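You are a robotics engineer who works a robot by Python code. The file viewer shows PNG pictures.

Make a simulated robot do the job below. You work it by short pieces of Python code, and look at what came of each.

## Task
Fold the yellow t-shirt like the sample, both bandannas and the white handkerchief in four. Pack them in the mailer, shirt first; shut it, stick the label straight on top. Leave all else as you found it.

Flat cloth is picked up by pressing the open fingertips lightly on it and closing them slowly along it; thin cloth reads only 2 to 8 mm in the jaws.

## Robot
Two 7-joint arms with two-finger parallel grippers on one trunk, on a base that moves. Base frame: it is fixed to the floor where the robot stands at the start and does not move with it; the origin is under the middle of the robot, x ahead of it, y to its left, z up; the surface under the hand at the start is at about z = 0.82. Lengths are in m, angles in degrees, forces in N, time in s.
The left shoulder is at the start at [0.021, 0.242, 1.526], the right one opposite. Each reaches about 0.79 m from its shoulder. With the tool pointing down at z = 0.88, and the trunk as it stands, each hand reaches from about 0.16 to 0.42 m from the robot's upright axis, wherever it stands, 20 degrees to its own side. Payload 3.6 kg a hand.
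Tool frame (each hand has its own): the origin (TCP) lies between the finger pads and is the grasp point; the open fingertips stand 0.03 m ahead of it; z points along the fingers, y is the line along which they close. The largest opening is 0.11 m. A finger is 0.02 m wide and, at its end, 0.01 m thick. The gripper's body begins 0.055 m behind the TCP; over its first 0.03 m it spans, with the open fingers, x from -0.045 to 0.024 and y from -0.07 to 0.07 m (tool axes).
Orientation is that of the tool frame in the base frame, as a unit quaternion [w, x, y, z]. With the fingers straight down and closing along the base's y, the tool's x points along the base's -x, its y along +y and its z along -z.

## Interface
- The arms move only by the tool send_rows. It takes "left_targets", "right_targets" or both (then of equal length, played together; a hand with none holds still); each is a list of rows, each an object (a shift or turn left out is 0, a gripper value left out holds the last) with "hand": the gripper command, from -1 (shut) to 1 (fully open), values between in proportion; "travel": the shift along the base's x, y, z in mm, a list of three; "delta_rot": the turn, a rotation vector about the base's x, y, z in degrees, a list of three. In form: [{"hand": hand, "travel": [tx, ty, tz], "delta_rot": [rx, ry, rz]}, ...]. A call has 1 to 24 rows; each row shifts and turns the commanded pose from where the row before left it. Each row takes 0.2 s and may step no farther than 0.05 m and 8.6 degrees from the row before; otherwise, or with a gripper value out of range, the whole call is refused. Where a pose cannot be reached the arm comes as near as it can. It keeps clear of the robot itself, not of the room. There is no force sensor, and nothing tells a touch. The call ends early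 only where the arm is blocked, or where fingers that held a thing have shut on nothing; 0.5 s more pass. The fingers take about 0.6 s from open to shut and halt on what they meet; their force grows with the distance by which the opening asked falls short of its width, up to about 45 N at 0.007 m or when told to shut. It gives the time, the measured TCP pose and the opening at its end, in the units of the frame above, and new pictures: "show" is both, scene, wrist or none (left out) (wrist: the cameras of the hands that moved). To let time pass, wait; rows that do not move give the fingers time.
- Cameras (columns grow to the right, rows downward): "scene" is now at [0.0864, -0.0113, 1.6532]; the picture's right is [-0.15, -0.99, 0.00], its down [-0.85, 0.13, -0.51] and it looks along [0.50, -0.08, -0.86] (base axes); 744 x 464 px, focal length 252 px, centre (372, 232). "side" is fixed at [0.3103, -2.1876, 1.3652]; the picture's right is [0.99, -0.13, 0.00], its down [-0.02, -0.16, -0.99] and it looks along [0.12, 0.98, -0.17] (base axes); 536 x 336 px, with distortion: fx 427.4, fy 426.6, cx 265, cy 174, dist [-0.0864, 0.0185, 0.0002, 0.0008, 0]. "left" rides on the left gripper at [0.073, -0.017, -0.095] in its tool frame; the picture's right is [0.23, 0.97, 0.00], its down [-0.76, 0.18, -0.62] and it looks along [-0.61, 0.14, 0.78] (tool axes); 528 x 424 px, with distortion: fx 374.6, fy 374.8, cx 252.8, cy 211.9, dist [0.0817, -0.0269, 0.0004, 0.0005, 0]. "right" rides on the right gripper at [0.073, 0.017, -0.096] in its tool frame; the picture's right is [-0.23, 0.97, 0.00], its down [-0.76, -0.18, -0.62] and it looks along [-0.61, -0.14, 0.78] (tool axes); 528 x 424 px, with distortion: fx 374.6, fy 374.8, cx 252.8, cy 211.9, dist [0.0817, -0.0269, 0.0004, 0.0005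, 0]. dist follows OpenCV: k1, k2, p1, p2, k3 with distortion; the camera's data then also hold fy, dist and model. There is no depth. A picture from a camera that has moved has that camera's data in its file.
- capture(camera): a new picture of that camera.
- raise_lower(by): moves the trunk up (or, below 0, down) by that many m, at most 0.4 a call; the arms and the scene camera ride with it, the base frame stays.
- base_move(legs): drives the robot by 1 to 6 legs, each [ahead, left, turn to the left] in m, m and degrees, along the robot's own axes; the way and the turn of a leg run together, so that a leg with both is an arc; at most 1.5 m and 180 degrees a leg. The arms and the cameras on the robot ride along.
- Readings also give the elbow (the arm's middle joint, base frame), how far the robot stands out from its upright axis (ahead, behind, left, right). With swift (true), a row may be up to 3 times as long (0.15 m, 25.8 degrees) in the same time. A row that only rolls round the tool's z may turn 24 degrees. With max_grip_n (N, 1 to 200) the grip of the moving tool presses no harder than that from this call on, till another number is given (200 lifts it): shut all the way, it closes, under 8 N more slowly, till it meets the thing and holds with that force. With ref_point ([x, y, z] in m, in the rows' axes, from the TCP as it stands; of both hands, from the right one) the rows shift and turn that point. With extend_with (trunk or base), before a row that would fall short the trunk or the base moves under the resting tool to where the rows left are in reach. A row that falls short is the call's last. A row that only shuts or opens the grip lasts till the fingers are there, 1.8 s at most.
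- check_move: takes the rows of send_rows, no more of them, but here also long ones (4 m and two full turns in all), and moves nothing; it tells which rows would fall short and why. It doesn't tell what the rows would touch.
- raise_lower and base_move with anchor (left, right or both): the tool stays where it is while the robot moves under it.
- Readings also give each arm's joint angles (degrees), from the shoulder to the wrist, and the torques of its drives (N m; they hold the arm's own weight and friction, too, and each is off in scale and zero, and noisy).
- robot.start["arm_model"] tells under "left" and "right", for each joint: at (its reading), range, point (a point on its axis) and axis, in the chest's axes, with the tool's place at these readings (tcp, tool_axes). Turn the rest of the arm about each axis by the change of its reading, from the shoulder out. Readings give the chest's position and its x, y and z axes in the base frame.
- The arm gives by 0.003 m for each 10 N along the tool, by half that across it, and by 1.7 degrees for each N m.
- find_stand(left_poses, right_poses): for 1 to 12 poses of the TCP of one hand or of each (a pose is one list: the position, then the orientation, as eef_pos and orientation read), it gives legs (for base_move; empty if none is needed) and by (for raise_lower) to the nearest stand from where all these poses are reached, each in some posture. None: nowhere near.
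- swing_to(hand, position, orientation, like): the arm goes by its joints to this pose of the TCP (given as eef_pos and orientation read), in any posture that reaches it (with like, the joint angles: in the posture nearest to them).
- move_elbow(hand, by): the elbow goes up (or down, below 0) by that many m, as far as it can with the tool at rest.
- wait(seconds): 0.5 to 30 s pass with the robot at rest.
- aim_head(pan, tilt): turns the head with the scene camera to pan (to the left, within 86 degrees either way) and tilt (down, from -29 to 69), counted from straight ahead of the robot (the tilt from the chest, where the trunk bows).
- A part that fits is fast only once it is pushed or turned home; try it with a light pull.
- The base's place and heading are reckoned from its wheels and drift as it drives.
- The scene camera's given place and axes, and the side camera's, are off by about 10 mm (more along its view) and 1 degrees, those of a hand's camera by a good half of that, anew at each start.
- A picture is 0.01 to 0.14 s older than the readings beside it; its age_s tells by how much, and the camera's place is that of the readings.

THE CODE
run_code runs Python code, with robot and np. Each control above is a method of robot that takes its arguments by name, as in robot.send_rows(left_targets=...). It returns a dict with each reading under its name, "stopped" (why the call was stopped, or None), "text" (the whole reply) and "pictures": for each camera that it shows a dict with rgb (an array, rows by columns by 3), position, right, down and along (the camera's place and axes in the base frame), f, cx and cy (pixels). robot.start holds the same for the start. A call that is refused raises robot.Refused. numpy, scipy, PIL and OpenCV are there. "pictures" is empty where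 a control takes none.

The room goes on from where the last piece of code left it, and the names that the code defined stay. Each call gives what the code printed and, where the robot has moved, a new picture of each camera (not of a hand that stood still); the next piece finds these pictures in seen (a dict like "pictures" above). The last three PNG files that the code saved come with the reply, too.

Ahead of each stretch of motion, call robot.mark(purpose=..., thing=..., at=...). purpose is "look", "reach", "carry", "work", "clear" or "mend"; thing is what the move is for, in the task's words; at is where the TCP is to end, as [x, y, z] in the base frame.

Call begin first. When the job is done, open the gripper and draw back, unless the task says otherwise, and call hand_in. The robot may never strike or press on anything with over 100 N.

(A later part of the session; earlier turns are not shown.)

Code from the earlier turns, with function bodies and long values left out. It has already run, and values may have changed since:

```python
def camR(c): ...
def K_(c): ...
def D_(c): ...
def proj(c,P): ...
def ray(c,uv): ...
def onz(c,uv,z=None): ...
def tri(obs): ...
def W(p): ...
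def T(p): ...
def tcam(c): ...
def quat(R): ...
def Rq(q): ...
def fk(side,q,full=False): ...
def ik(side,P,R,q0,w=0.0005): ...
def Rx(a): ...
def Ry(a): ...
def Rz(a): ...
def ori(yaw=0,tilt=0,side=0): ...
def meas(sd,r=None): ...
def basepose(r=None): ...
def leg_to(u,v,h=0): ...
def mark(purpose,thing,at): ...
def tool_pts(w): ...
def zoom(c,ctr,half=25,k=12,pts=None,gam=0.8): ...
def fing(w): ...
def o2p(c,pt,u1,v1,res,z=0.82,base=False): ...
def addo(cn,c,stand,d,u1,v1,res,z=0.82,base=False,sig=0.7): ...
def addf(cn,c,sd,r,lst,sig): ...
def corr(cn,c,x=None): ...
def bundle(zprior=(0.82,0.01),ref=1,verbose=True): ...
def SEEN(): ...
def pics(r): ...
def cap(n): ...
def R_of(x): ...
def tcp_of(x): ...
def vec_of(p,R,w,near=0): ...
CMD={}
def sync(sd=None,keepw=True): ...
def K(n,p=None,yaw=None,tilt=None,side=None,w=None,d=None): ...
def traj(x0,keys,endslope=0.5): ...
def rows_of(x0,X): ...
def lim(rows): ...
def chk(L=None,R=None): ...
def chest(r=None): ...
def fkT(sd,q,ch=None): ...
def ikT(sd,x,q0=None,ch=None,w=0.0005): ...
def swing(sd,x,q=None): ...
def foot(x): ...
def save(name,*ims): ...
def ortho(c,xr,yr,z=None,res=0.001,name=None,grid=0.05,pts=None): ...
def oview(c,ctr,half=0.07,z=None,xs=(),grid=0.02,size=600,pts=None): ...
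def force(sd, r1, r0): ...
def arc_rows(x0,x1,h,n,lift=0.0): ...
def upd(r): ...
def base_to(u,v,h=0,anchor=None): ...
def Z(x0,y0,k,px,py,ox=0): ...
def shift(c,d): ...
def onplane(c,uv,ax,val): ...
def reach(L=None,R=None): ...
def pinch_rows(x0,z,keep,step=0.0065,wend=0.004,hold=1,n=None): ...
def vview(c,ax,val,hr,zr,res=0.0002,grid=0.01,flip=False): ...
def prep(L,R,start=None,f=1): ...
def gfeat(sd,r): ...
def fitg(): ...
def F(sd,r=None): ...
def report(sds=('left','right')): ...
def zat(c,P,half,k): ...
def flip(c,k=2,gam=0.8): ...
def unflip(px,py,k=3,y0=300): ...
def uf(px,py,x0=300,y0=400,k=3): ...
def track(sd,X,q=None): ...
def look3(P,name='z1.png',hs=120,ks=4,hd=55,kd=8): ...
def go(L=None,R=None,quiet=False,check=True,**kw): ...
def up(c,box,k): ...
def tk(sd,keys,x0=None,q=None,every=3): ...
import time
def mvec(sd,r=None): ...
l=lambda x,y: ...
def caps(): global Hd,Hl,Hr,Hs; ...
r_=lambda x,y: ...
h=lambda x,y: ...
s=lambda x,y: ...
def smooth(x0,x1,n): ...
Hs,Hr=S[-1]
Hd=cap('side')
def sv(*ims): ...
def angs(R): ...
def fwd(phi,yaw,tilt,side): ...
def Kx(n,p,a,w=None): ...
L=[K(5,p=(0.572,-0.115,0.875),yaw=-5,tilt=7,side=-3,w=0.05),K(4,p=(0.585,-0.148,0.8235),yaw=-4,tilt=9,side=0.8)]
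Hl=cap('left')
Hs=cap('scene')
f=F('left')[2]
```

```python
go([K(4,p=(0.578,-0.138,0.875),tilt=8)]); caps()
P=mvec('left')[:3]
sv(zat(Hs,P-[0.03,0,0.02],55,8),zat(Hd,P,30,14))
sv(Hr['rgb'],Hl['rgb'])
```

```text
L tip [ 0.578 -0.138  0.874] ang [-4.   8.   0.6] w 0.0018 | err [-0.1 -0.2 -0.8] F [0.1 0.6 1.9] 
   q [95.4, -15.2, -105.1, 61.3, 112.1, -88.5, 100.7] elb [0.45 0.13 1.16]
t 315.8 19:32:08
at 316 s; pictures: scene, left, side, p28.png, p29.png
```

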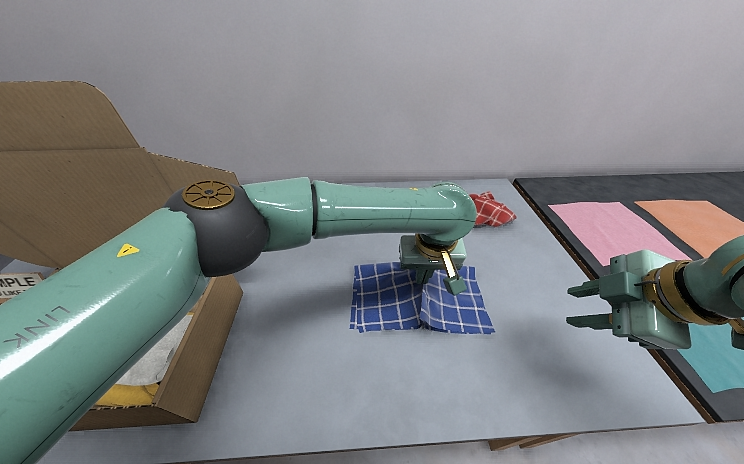

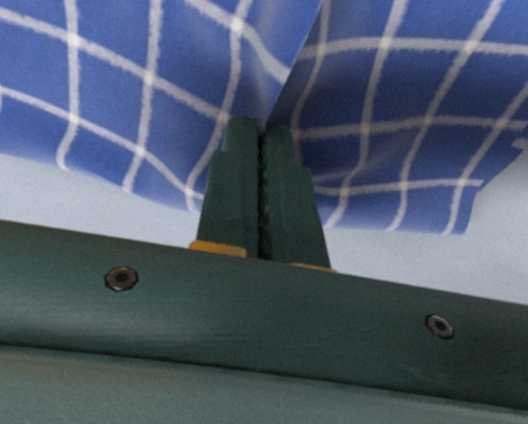

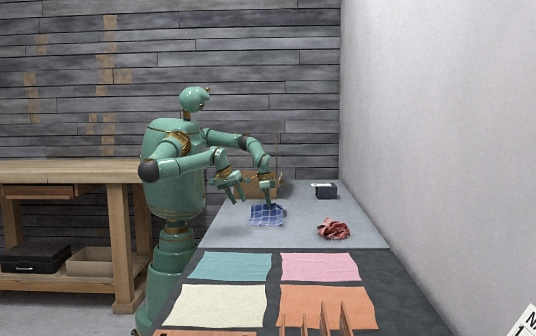

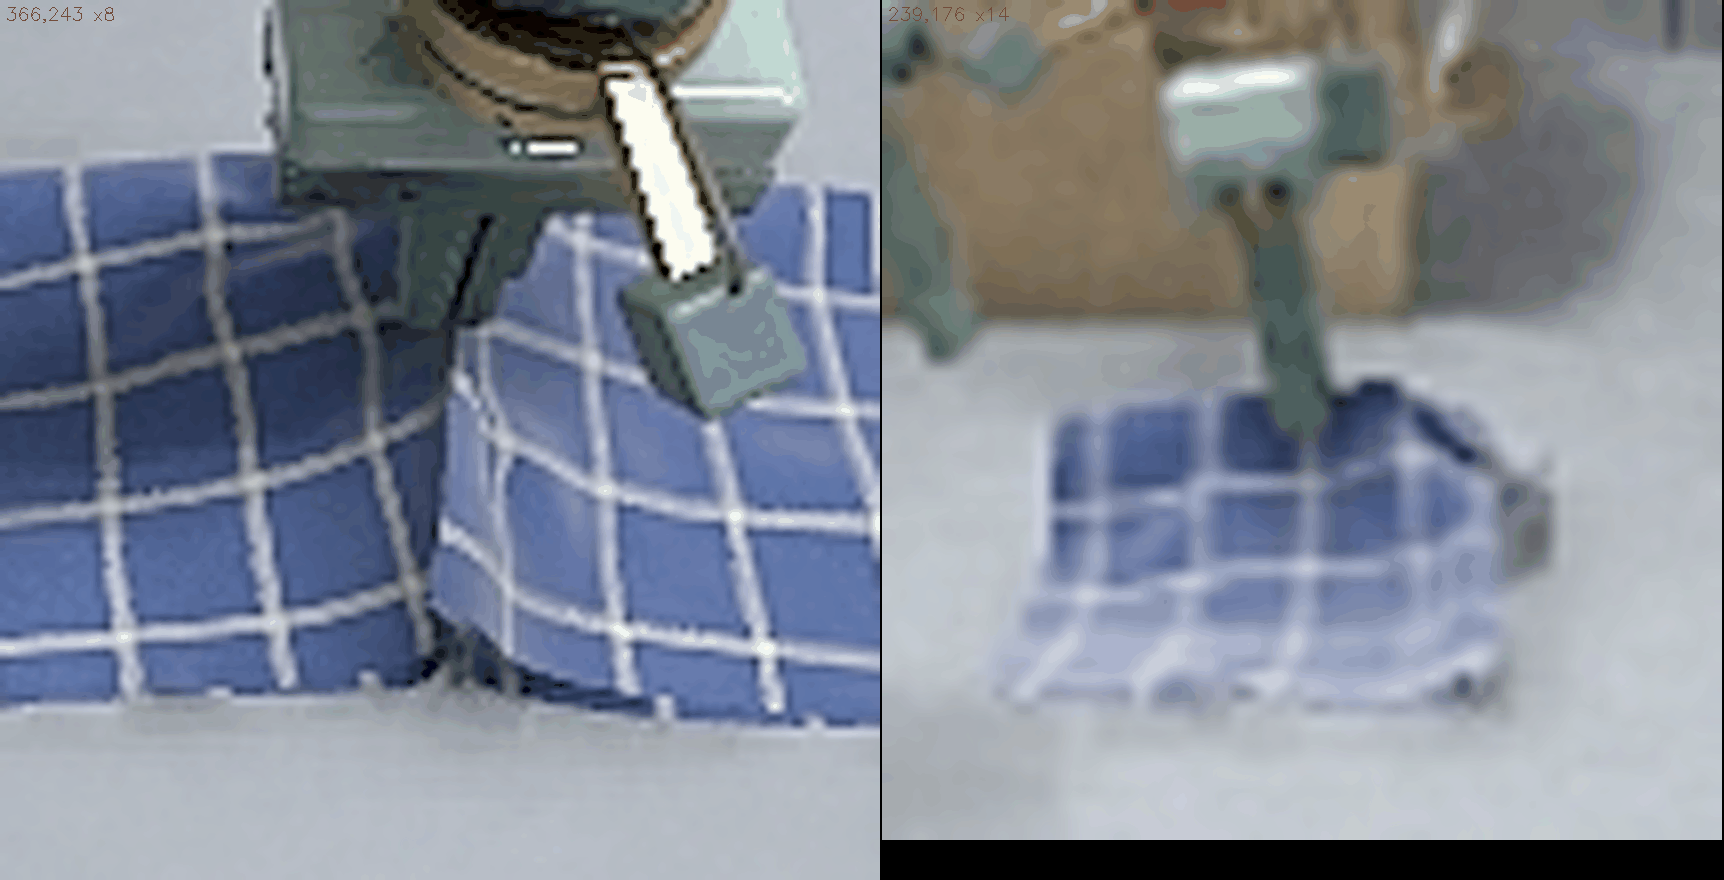

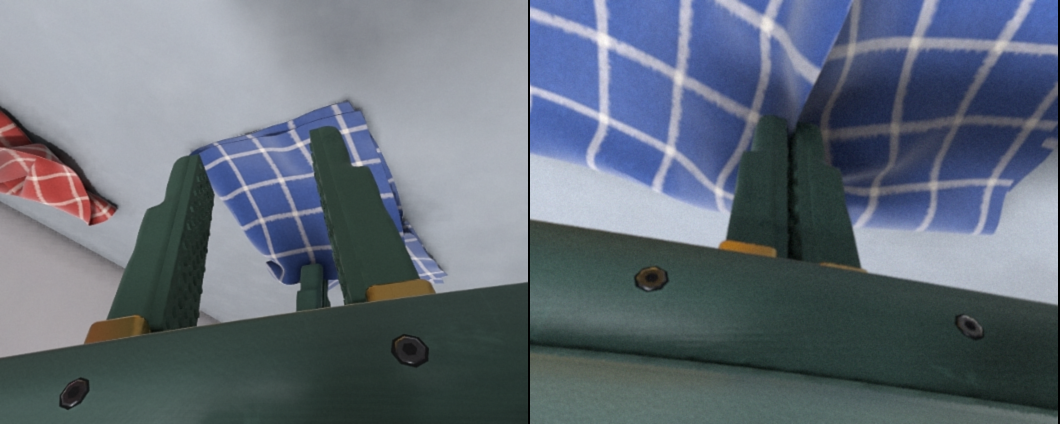

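```python
mark('mend','blue bandanna',(0.585,-0.143,0.85))
go([K(4,p=(0.585,-0.143,0.829),tilt=9),K(1,w=0.05),K(1)]); caps()
ortho(Hs,(0.42,0.76),(-0.40,0.10),z=0.822,res=0.0005,name='o7.png',grid=0.02)
sv(zoom(Hl,(255,130),half=130,k=3,gam=0.7),zat(Hd,(0.58,-0.16,0.85),35,11))
sv(zoom(Hr,(320,190),half=130,k=3,gam=0.7),zat(Hs,(0.52,-0.145,0.83),30,13))
```

```text
L tip [ 0.585 -0.143  0.828] ang [-4.1  9.   0.9] w 0.0497 | err [ 0.3 -0.2 -1. ] F [0.1 0.3 1.3] 
   q [89.2, -18.4, -107.2, 53.4, 106.4, -84.4, 96.4] elb [0.44 0.11 1.13]
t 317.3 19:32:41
at 317 s; pictures: scene, left, side, o7.png, p30.png, p31.png
```

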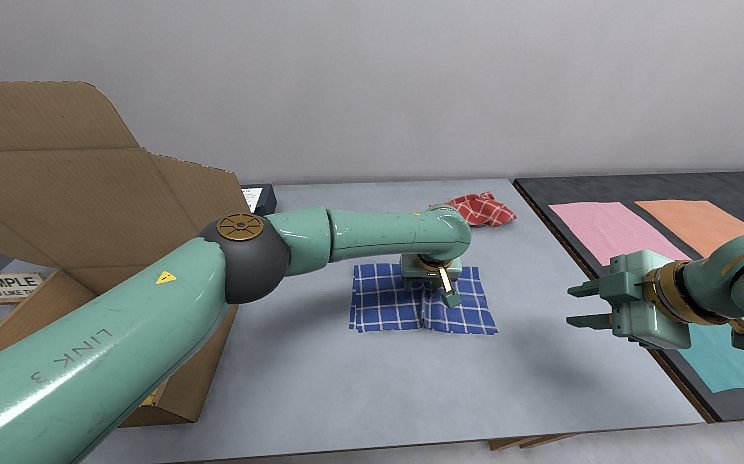

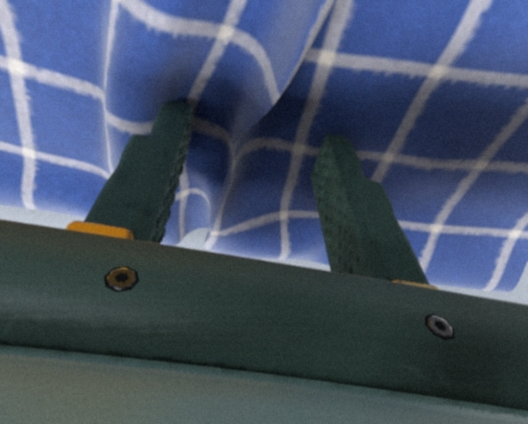

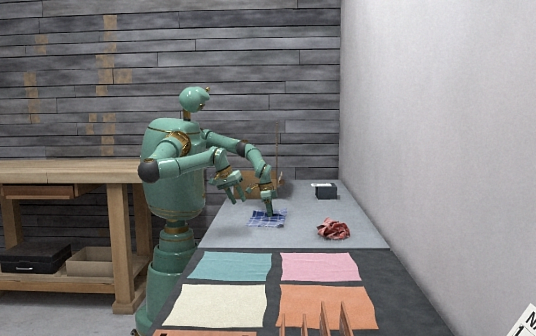

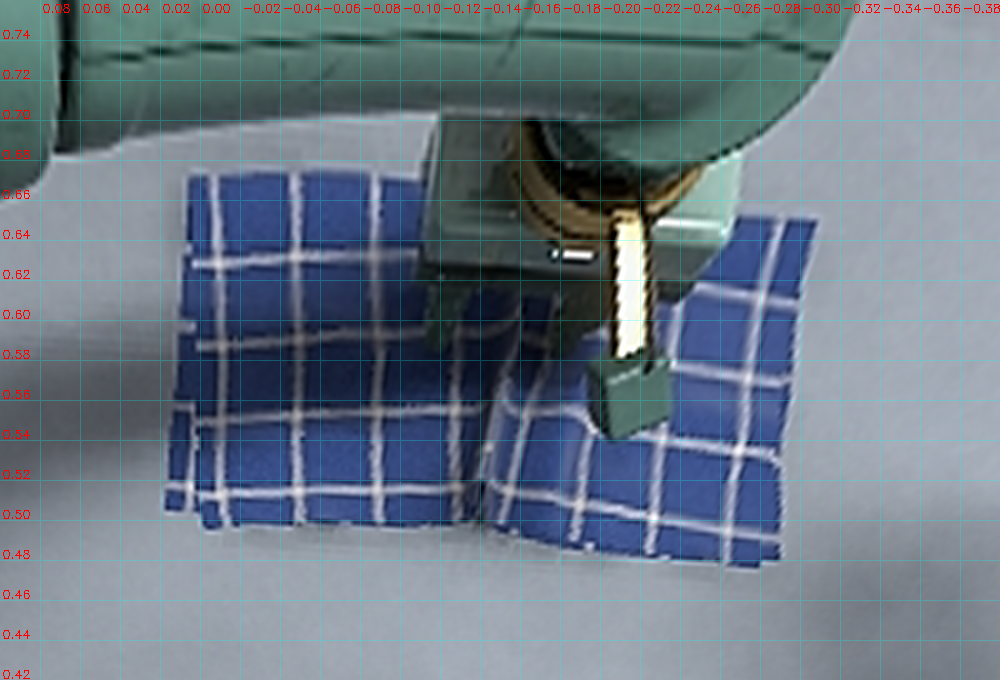

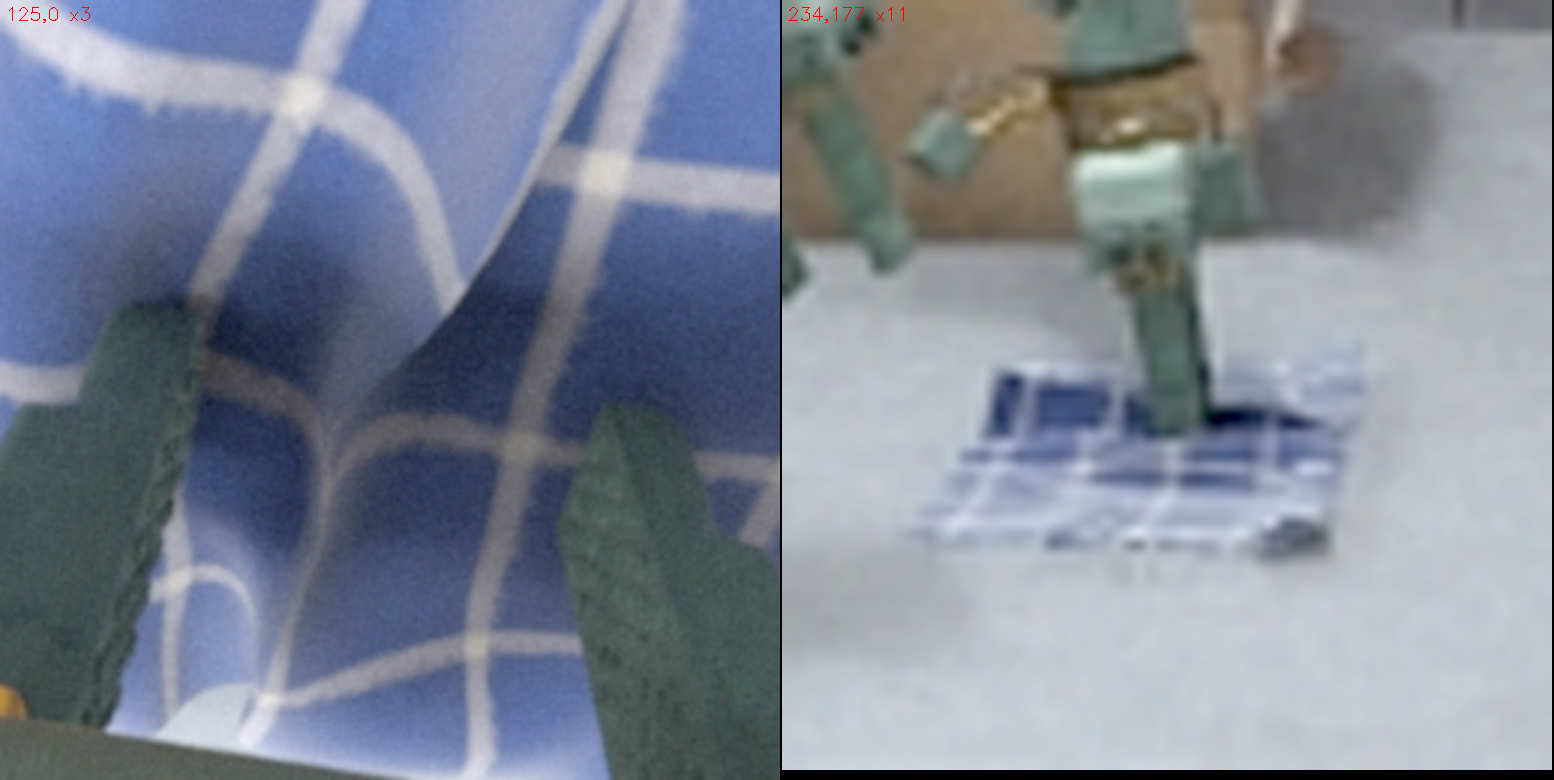

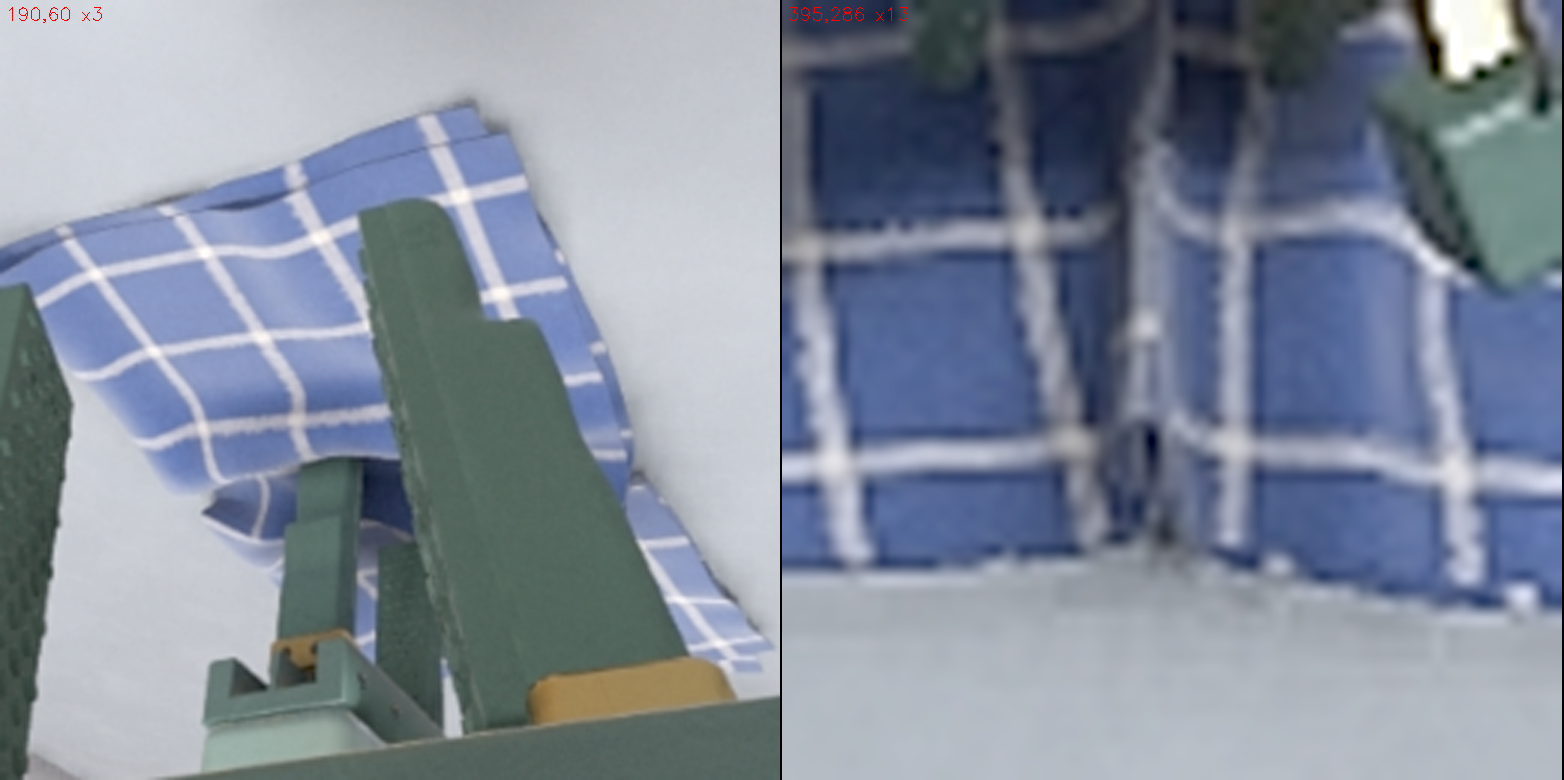

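```python
go([K(2,p=(0.585,-0.144,0.8198)),K(5,w=0.104),K(1)]); print(F('left')); caps()
ortho(Hs,(0.42,0.76),(-0.40,0.10),z=0.822,res=0.0005,name='o8.png',grid=0.02)
sv(Hl['rgb'],zoom(Hr,(320,190),half=130,k=2,gam=0.7),zat(Hd,(0.58,-0.16,0.85),30,9))
```

```text
L tip [ 0.585 -0.145  0.821] ang [-3.6  9.1  0.5] w 0.1040 | err [-0.1 -0.6  1. ] F [ 0.5 -0.2  5.9] 
   q [88.1, -18.8, -107.4, 52.4, 105.4, -83.5, 96.1] elb [0.44 0.11 1.12]
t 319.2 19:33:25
[ 0.5 -0.2  5.9]
at 319 s; pictures: scene, left, side, o8.png, p32.png
```

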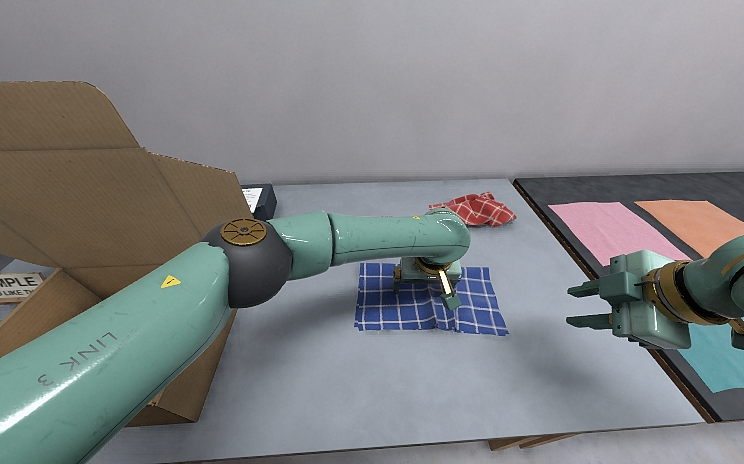

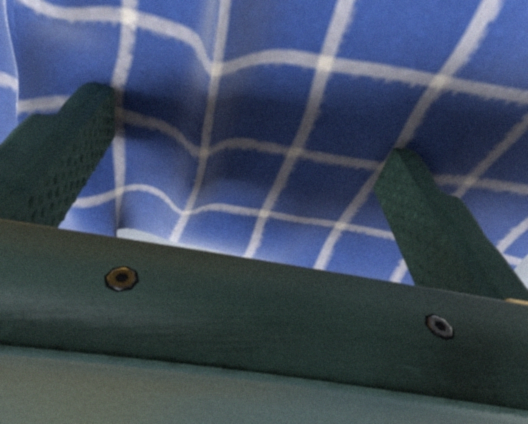

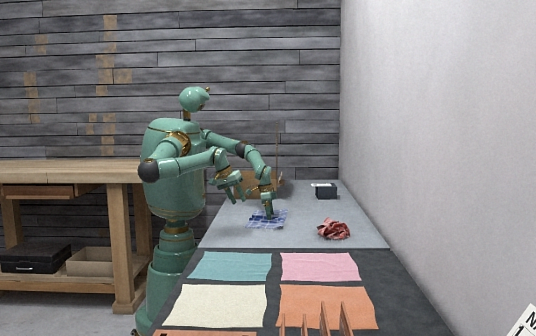

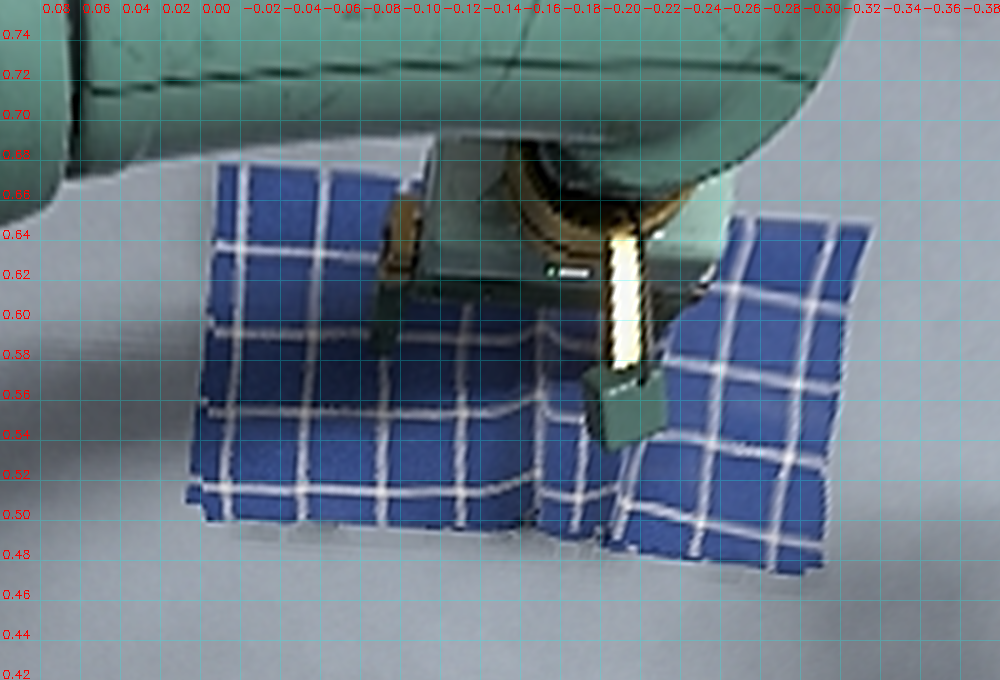

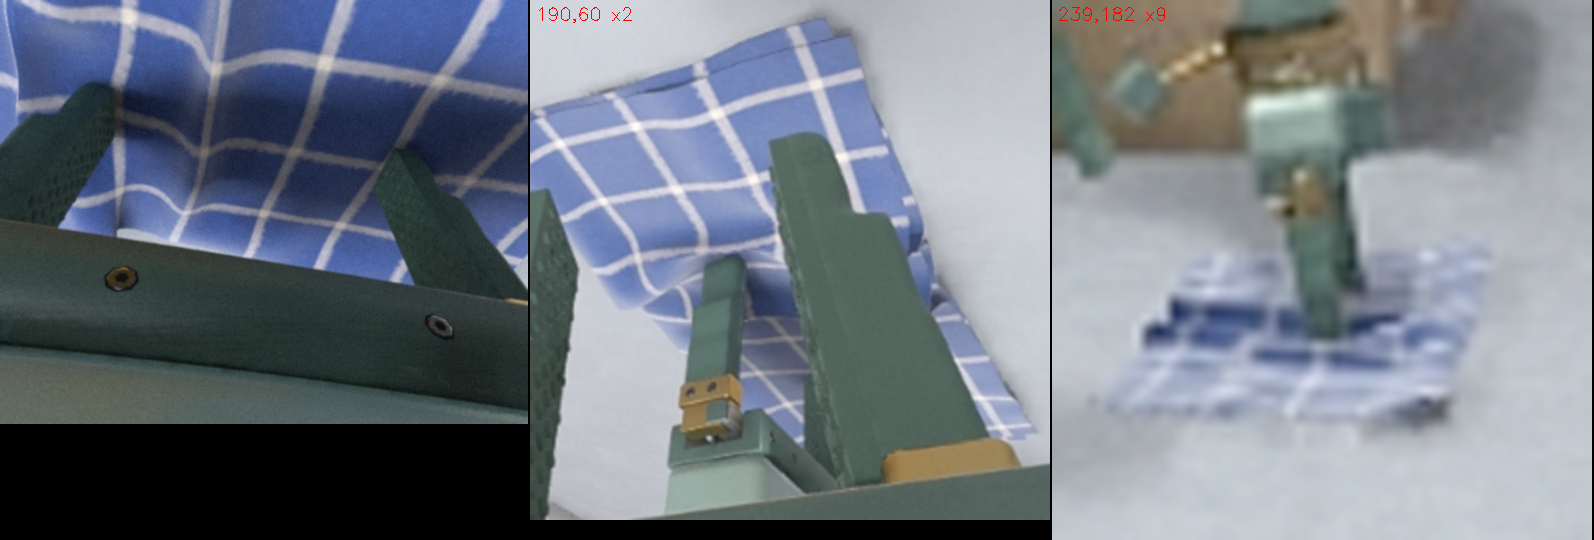

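```python
L=[K(1,p=(0.585,-0.145,0.828)),K(3,p=(0.585,-0.1665,0.828),tilt=11,side=-0.2,w=0.067),K(2,p=(0.585,-0.1665,0.8185))]
print(reach(L))
go(L); caps()
sv(Hl['rgb'],zoom(Hr,(320,190),half=130,k=2,gam=0.7),zat(Hs,(0.57,-0.165,0.83),35,8))
```

```text
every row is in reach
L tip [ 0.585 -0.166  0.821] ang [-4. 11. -0.] w 0.0673 | err [0.  0.2 2.3] F [-0.2  1.  14.3] 
   q [87.6, -23.2, -108.9, 47.0, 104.9, -81.4, 94.5] elb [0.43 0.09 1.12]
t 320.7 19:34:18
at 321 s; pictures: scene, left, side, p33.png
```

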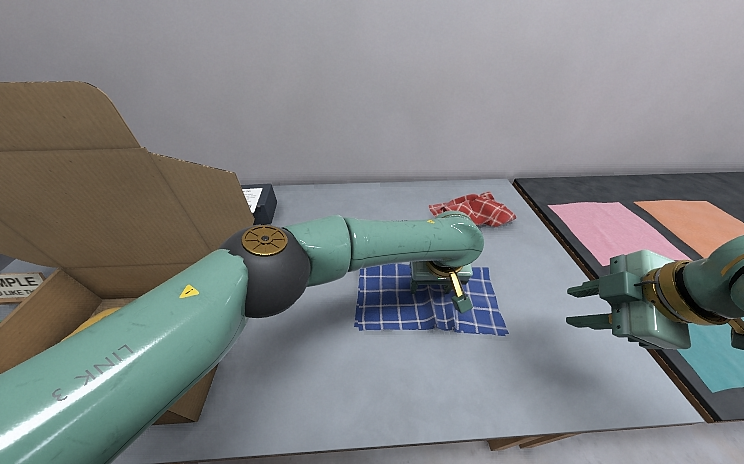

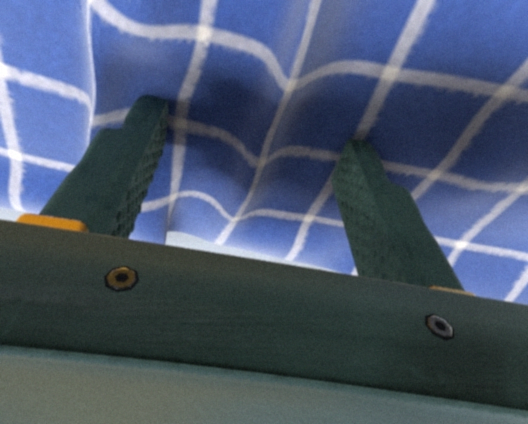

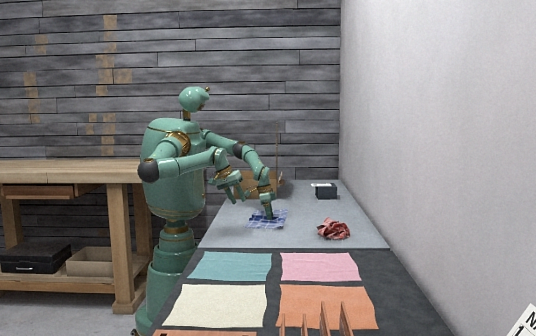

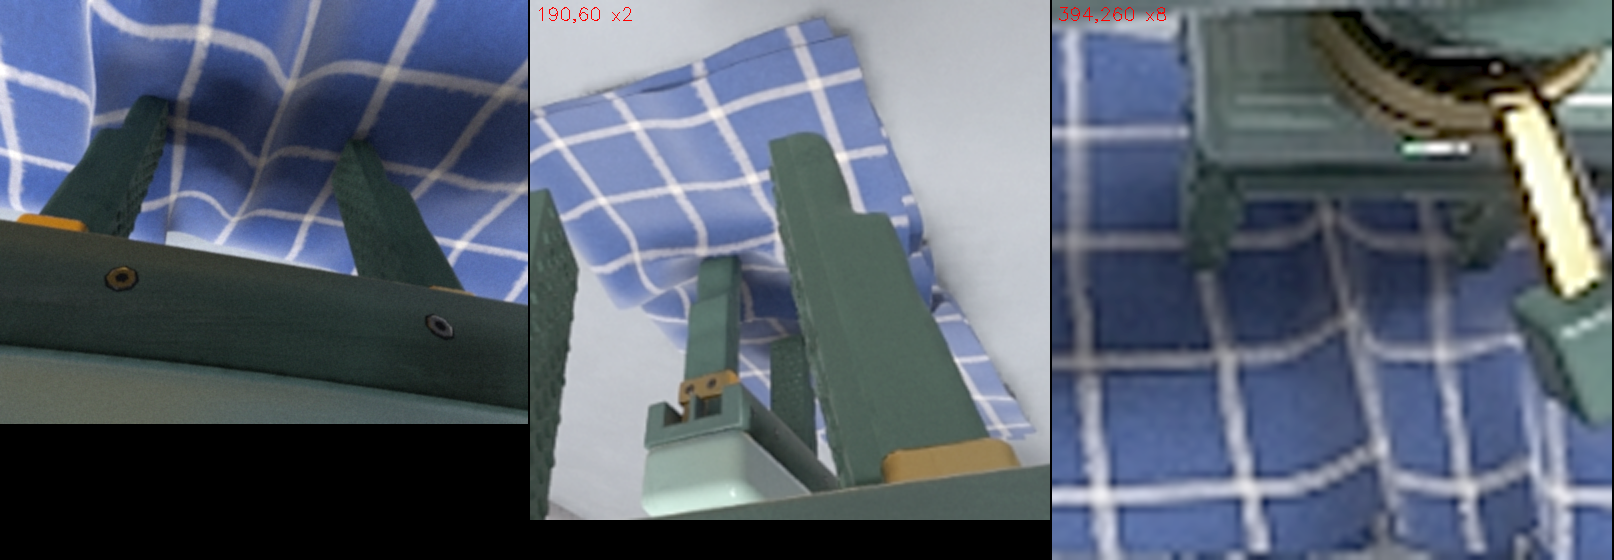

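```python
mark('work','blue bandanna',(0.575,-0.15,0.90))
X=pinch_rows(CMD['left'],0.8188,None)
X=np.vstack([X,traj(X[-1],[K(4,p=(0.578,-0.158,0.872),tilt=9)])])
go(X); caps()
P=mvec('left')[:3]
sv(zat(Hs,P-[0.03,0,0.02],55,7),zat(Hd,P,30,12))
sv(Hr['rgb'],Hl['rgb'])
```

```text
L tip [ 0.578 -0.158  0.871] ang [-3.8  9.1 -0.5] w 0.0025 | err [-0.1 -0.2 -1.1] F [-0.   0.6  1.7] 
   q [94.1, -18.5, -104.8, 57.1, 110.4, -87.2, 99.8] elb [0.45 0.11 1.15]
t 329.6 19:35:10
at 330 s; pictures: scene, left, side, p34.png, p35.png
```

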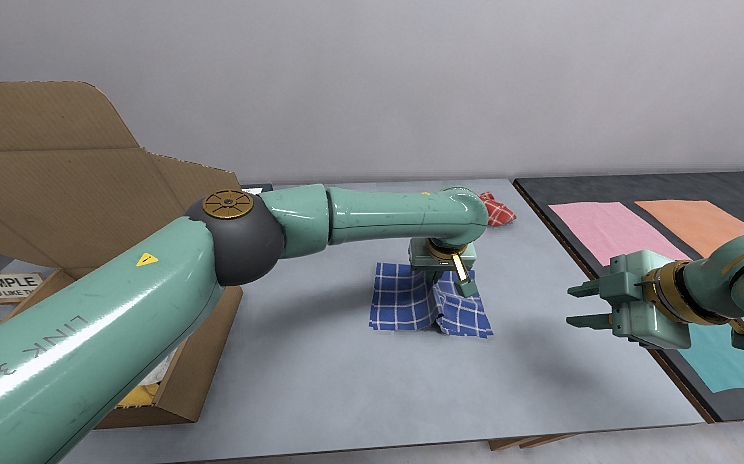

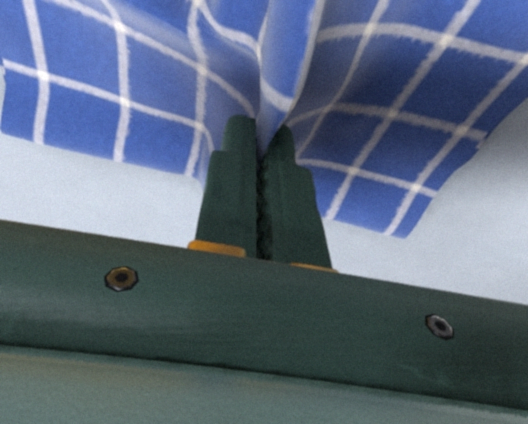

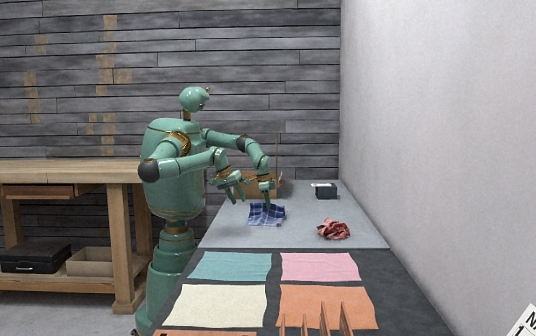

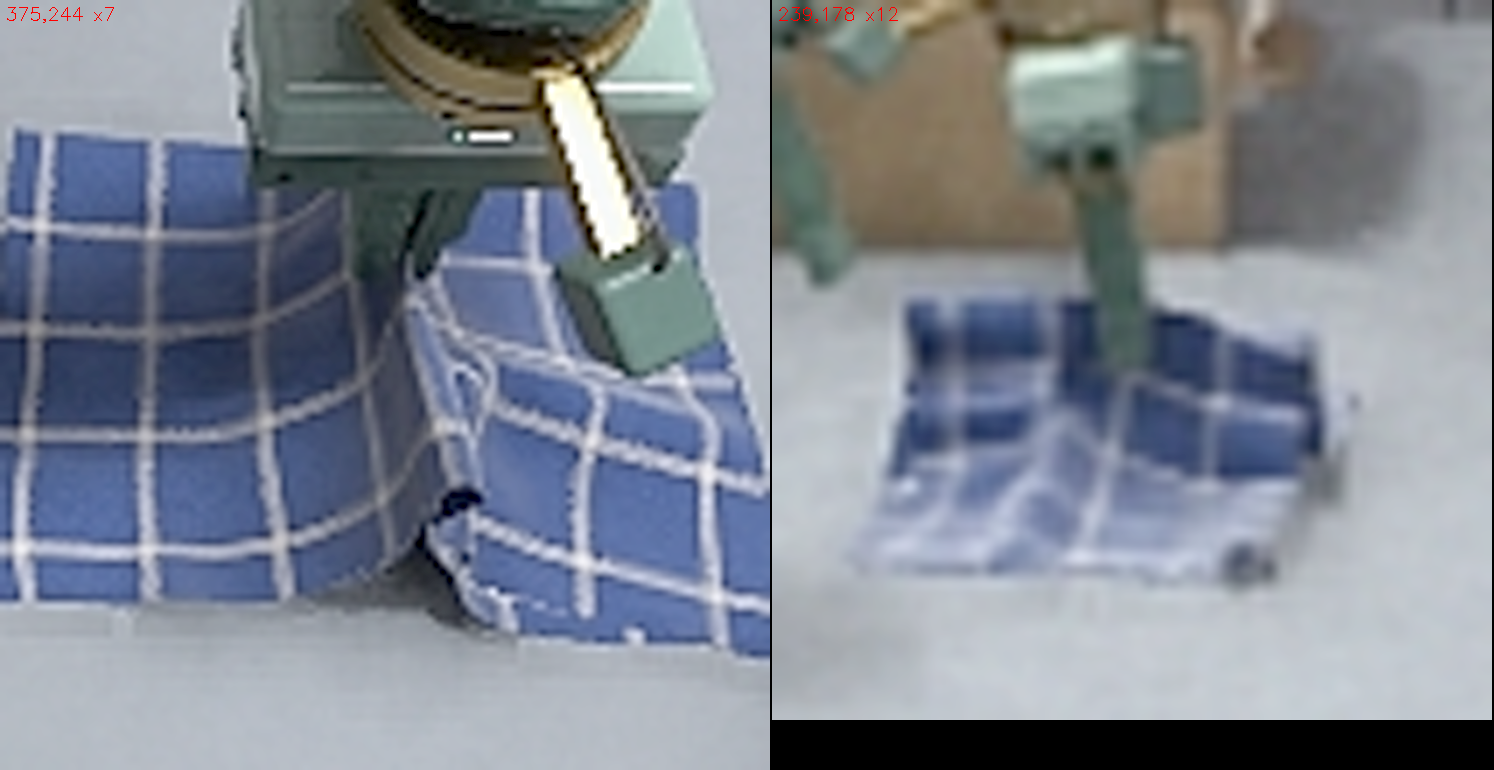

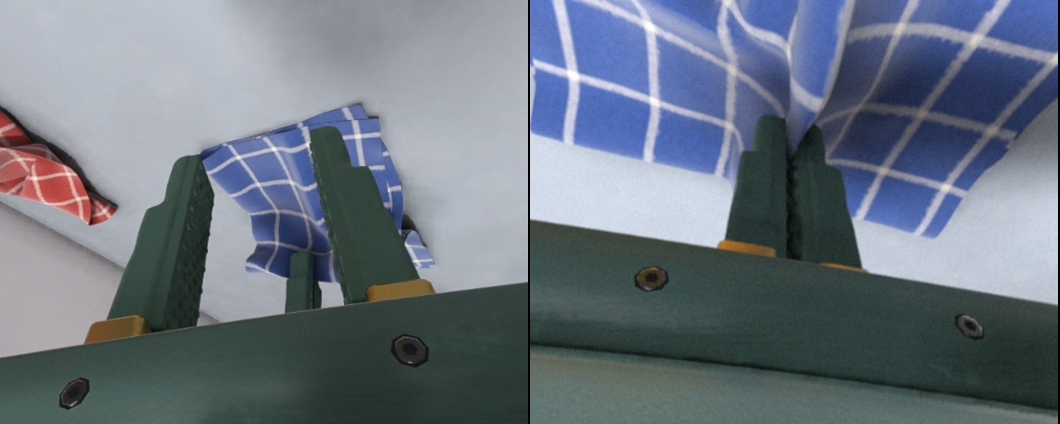

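```python
L=[K(5,p=(0.565,-0.135,0.955),tilt=6),K(6,p=(0.52,-0.02,1.0),yaw=-2,tilt=3,side=-6)]
go(L); time.sleep(1); caps()
P=mvec('left')[:3]
sv(zat(Hs,P-[0.0,0,0.07],60,7),zat(Hd,P-[0,0,0.06],30,14))
sv(Hr['rgb'],Hl['rgb'])
```

```text
L tip [ 0.52  -0.02   0.999] ang [-1.9  3.  -5.8] w 0.0025 | err [ 0.3  0.2 -1.2] F [0.2 0.6 2. ] 
   q [111.3, 14.5, -97.9, 102.5, 126.0, -91.8, 112.2] elb [0.46 0.29 1.25]
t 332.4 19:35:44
at 335 s; pictures: scene, left, side, p36.png, p37.png
```

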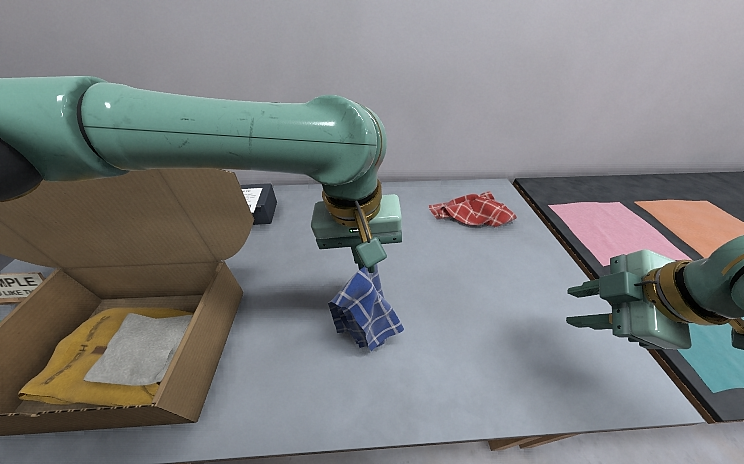

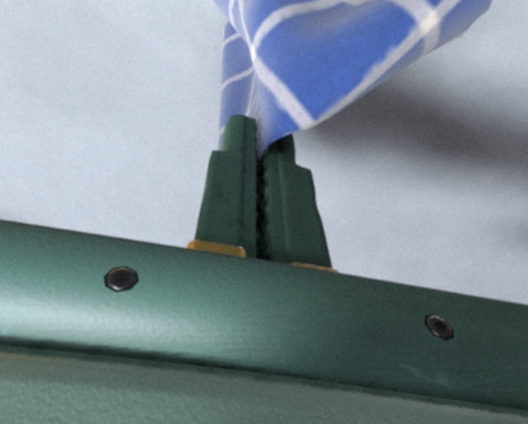

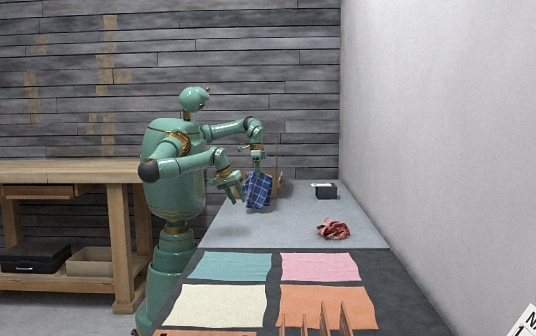

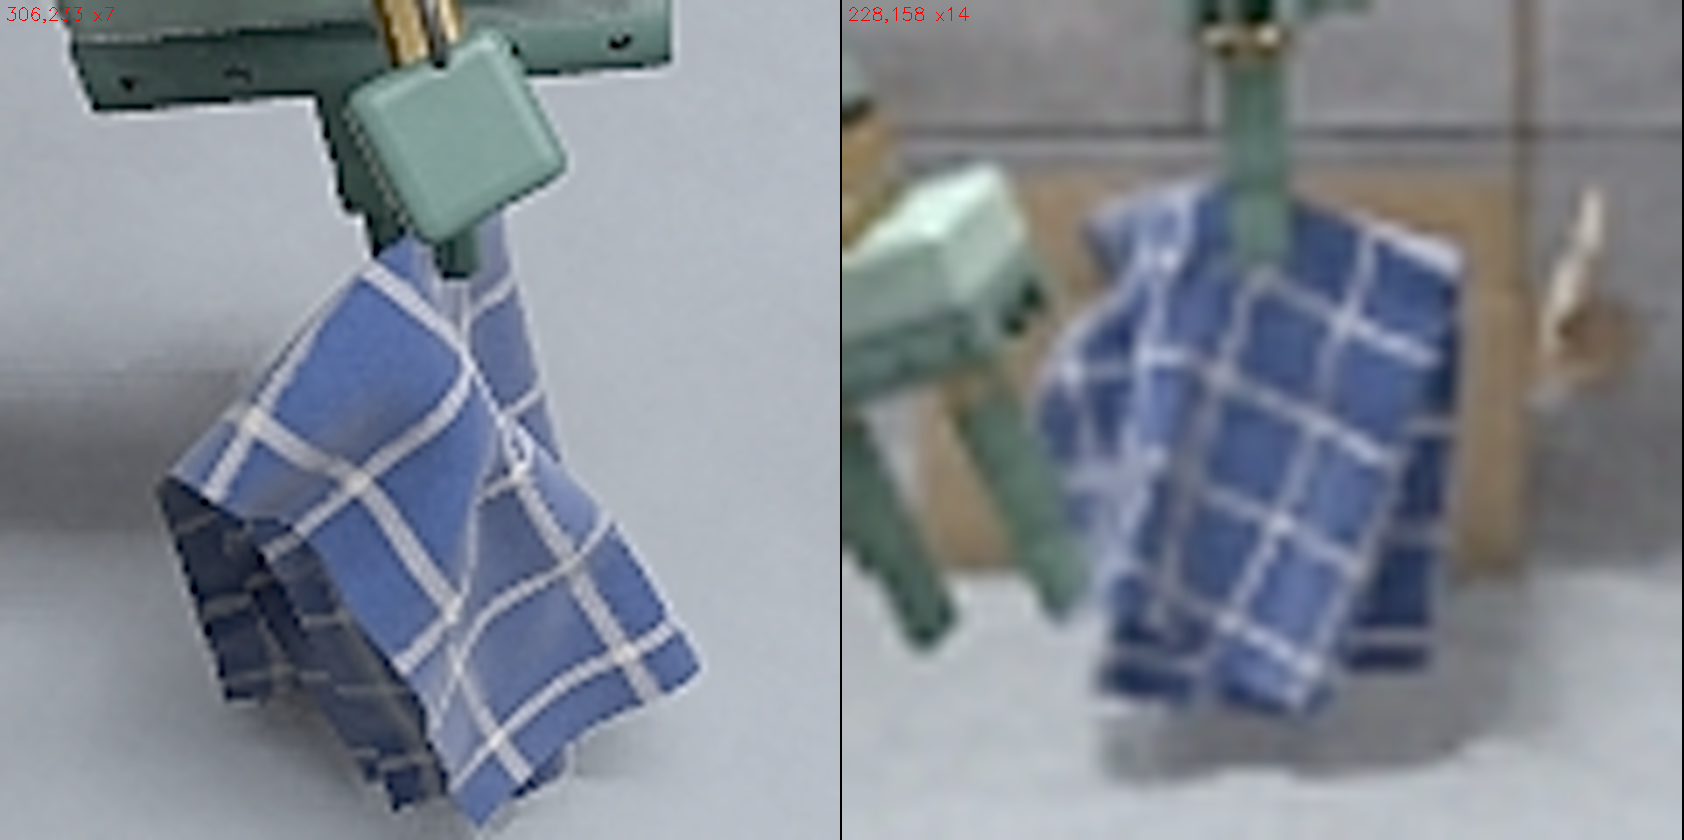

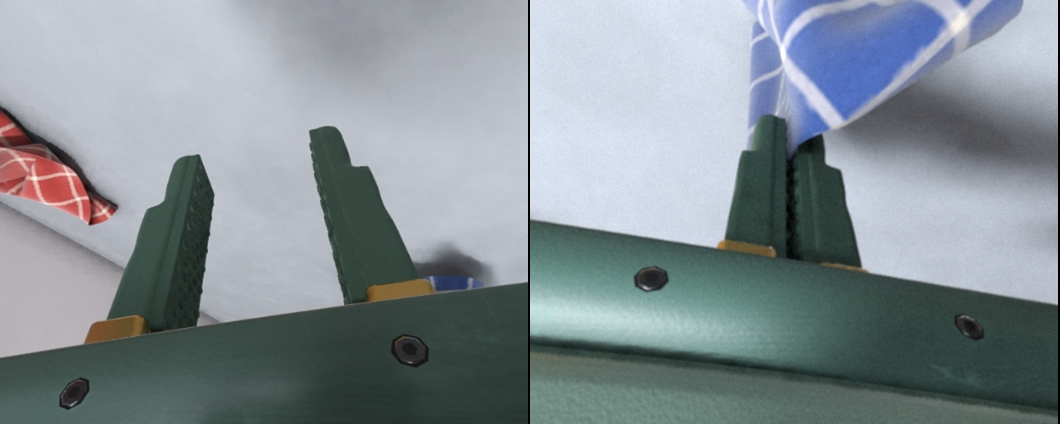

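```python
L=[K(4,p=(0.495,0.14,0.985),yaw=0,tilt=2,side=-18),K(4,p=(0.49,0.265,0.957),tilt=0,side=-36),K(4,p=(0.49,0.345,0.938),side=-38),K(4,p=(0.49,0.41,0.893),side=-36),K(4,p=(0.49,0.458,0.869),side=-32)]
XL,_=tk('left',L,every=4)
mark('carry','blue bandanna',(0.49,0.474,0.894))
go(XL); caps()
ortho(Hs,(0.33,0.65),(0.22,0.62),z=0.85,res=0.0005,name='o9.png',grid=0.02)
sv(zat(Hs,(0.49,0.41,0.86),90,5),Hl['rgb'])
```

```text
l [0.495 0.14  0.985] [  0.   2. -18.] q [104.  54. -94. 125. 121. -84.  95.] err [0. 0.] elb [0.37 0.47 1.2 ] wr [0.49 0.21 1.19]
l [0.49  0.265 0.957] [  0.   0. -36.] q [ 91.  80. -91. 116. 138. -75.  48.] err [0. 0.] elb [0.24 0.54 1.17] wr [0.49 0.39 1.13]
l [0.49  0.345 0.938] [  0.   0. -38.] q [ 88.  85. -92. 104. 148. -82.  31.] err [0. 0.] elb [0.21 0.55 1.17] wr [0.49 0.48 1.11]
l [0.49  0.41  0.893] [  0.   0. -36.] q [ 84.  85. -95.  92. 150. -83.  18.] err [0. 0.] elb [0.22 0.54 1.17] wr [0.49 0.54 1.07]
l [0.49  0.458 0.869] [  0.   0. -32.] q [ 83.  83. -96.  83. 150. -85.  12.] err [0. 0.] elb [0.22 0.54 1.16] wr [0.49 0.57 1.06]
L tip [0.49  0.459 0.868] ang [  0.1   0.1 -32. ] w 0.0025 | err [-0.2  0.8 -1.3] F [ 0.5 -1.6 -0.3] 
   q [77.0, 83.5, -89.8, 83.0, 148.9, -85.7, 12.8] elb [0.22 0.54 1.16]
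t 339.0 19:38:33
at 339 s; pictures: scene, left, side, o9.png, p38.png
```

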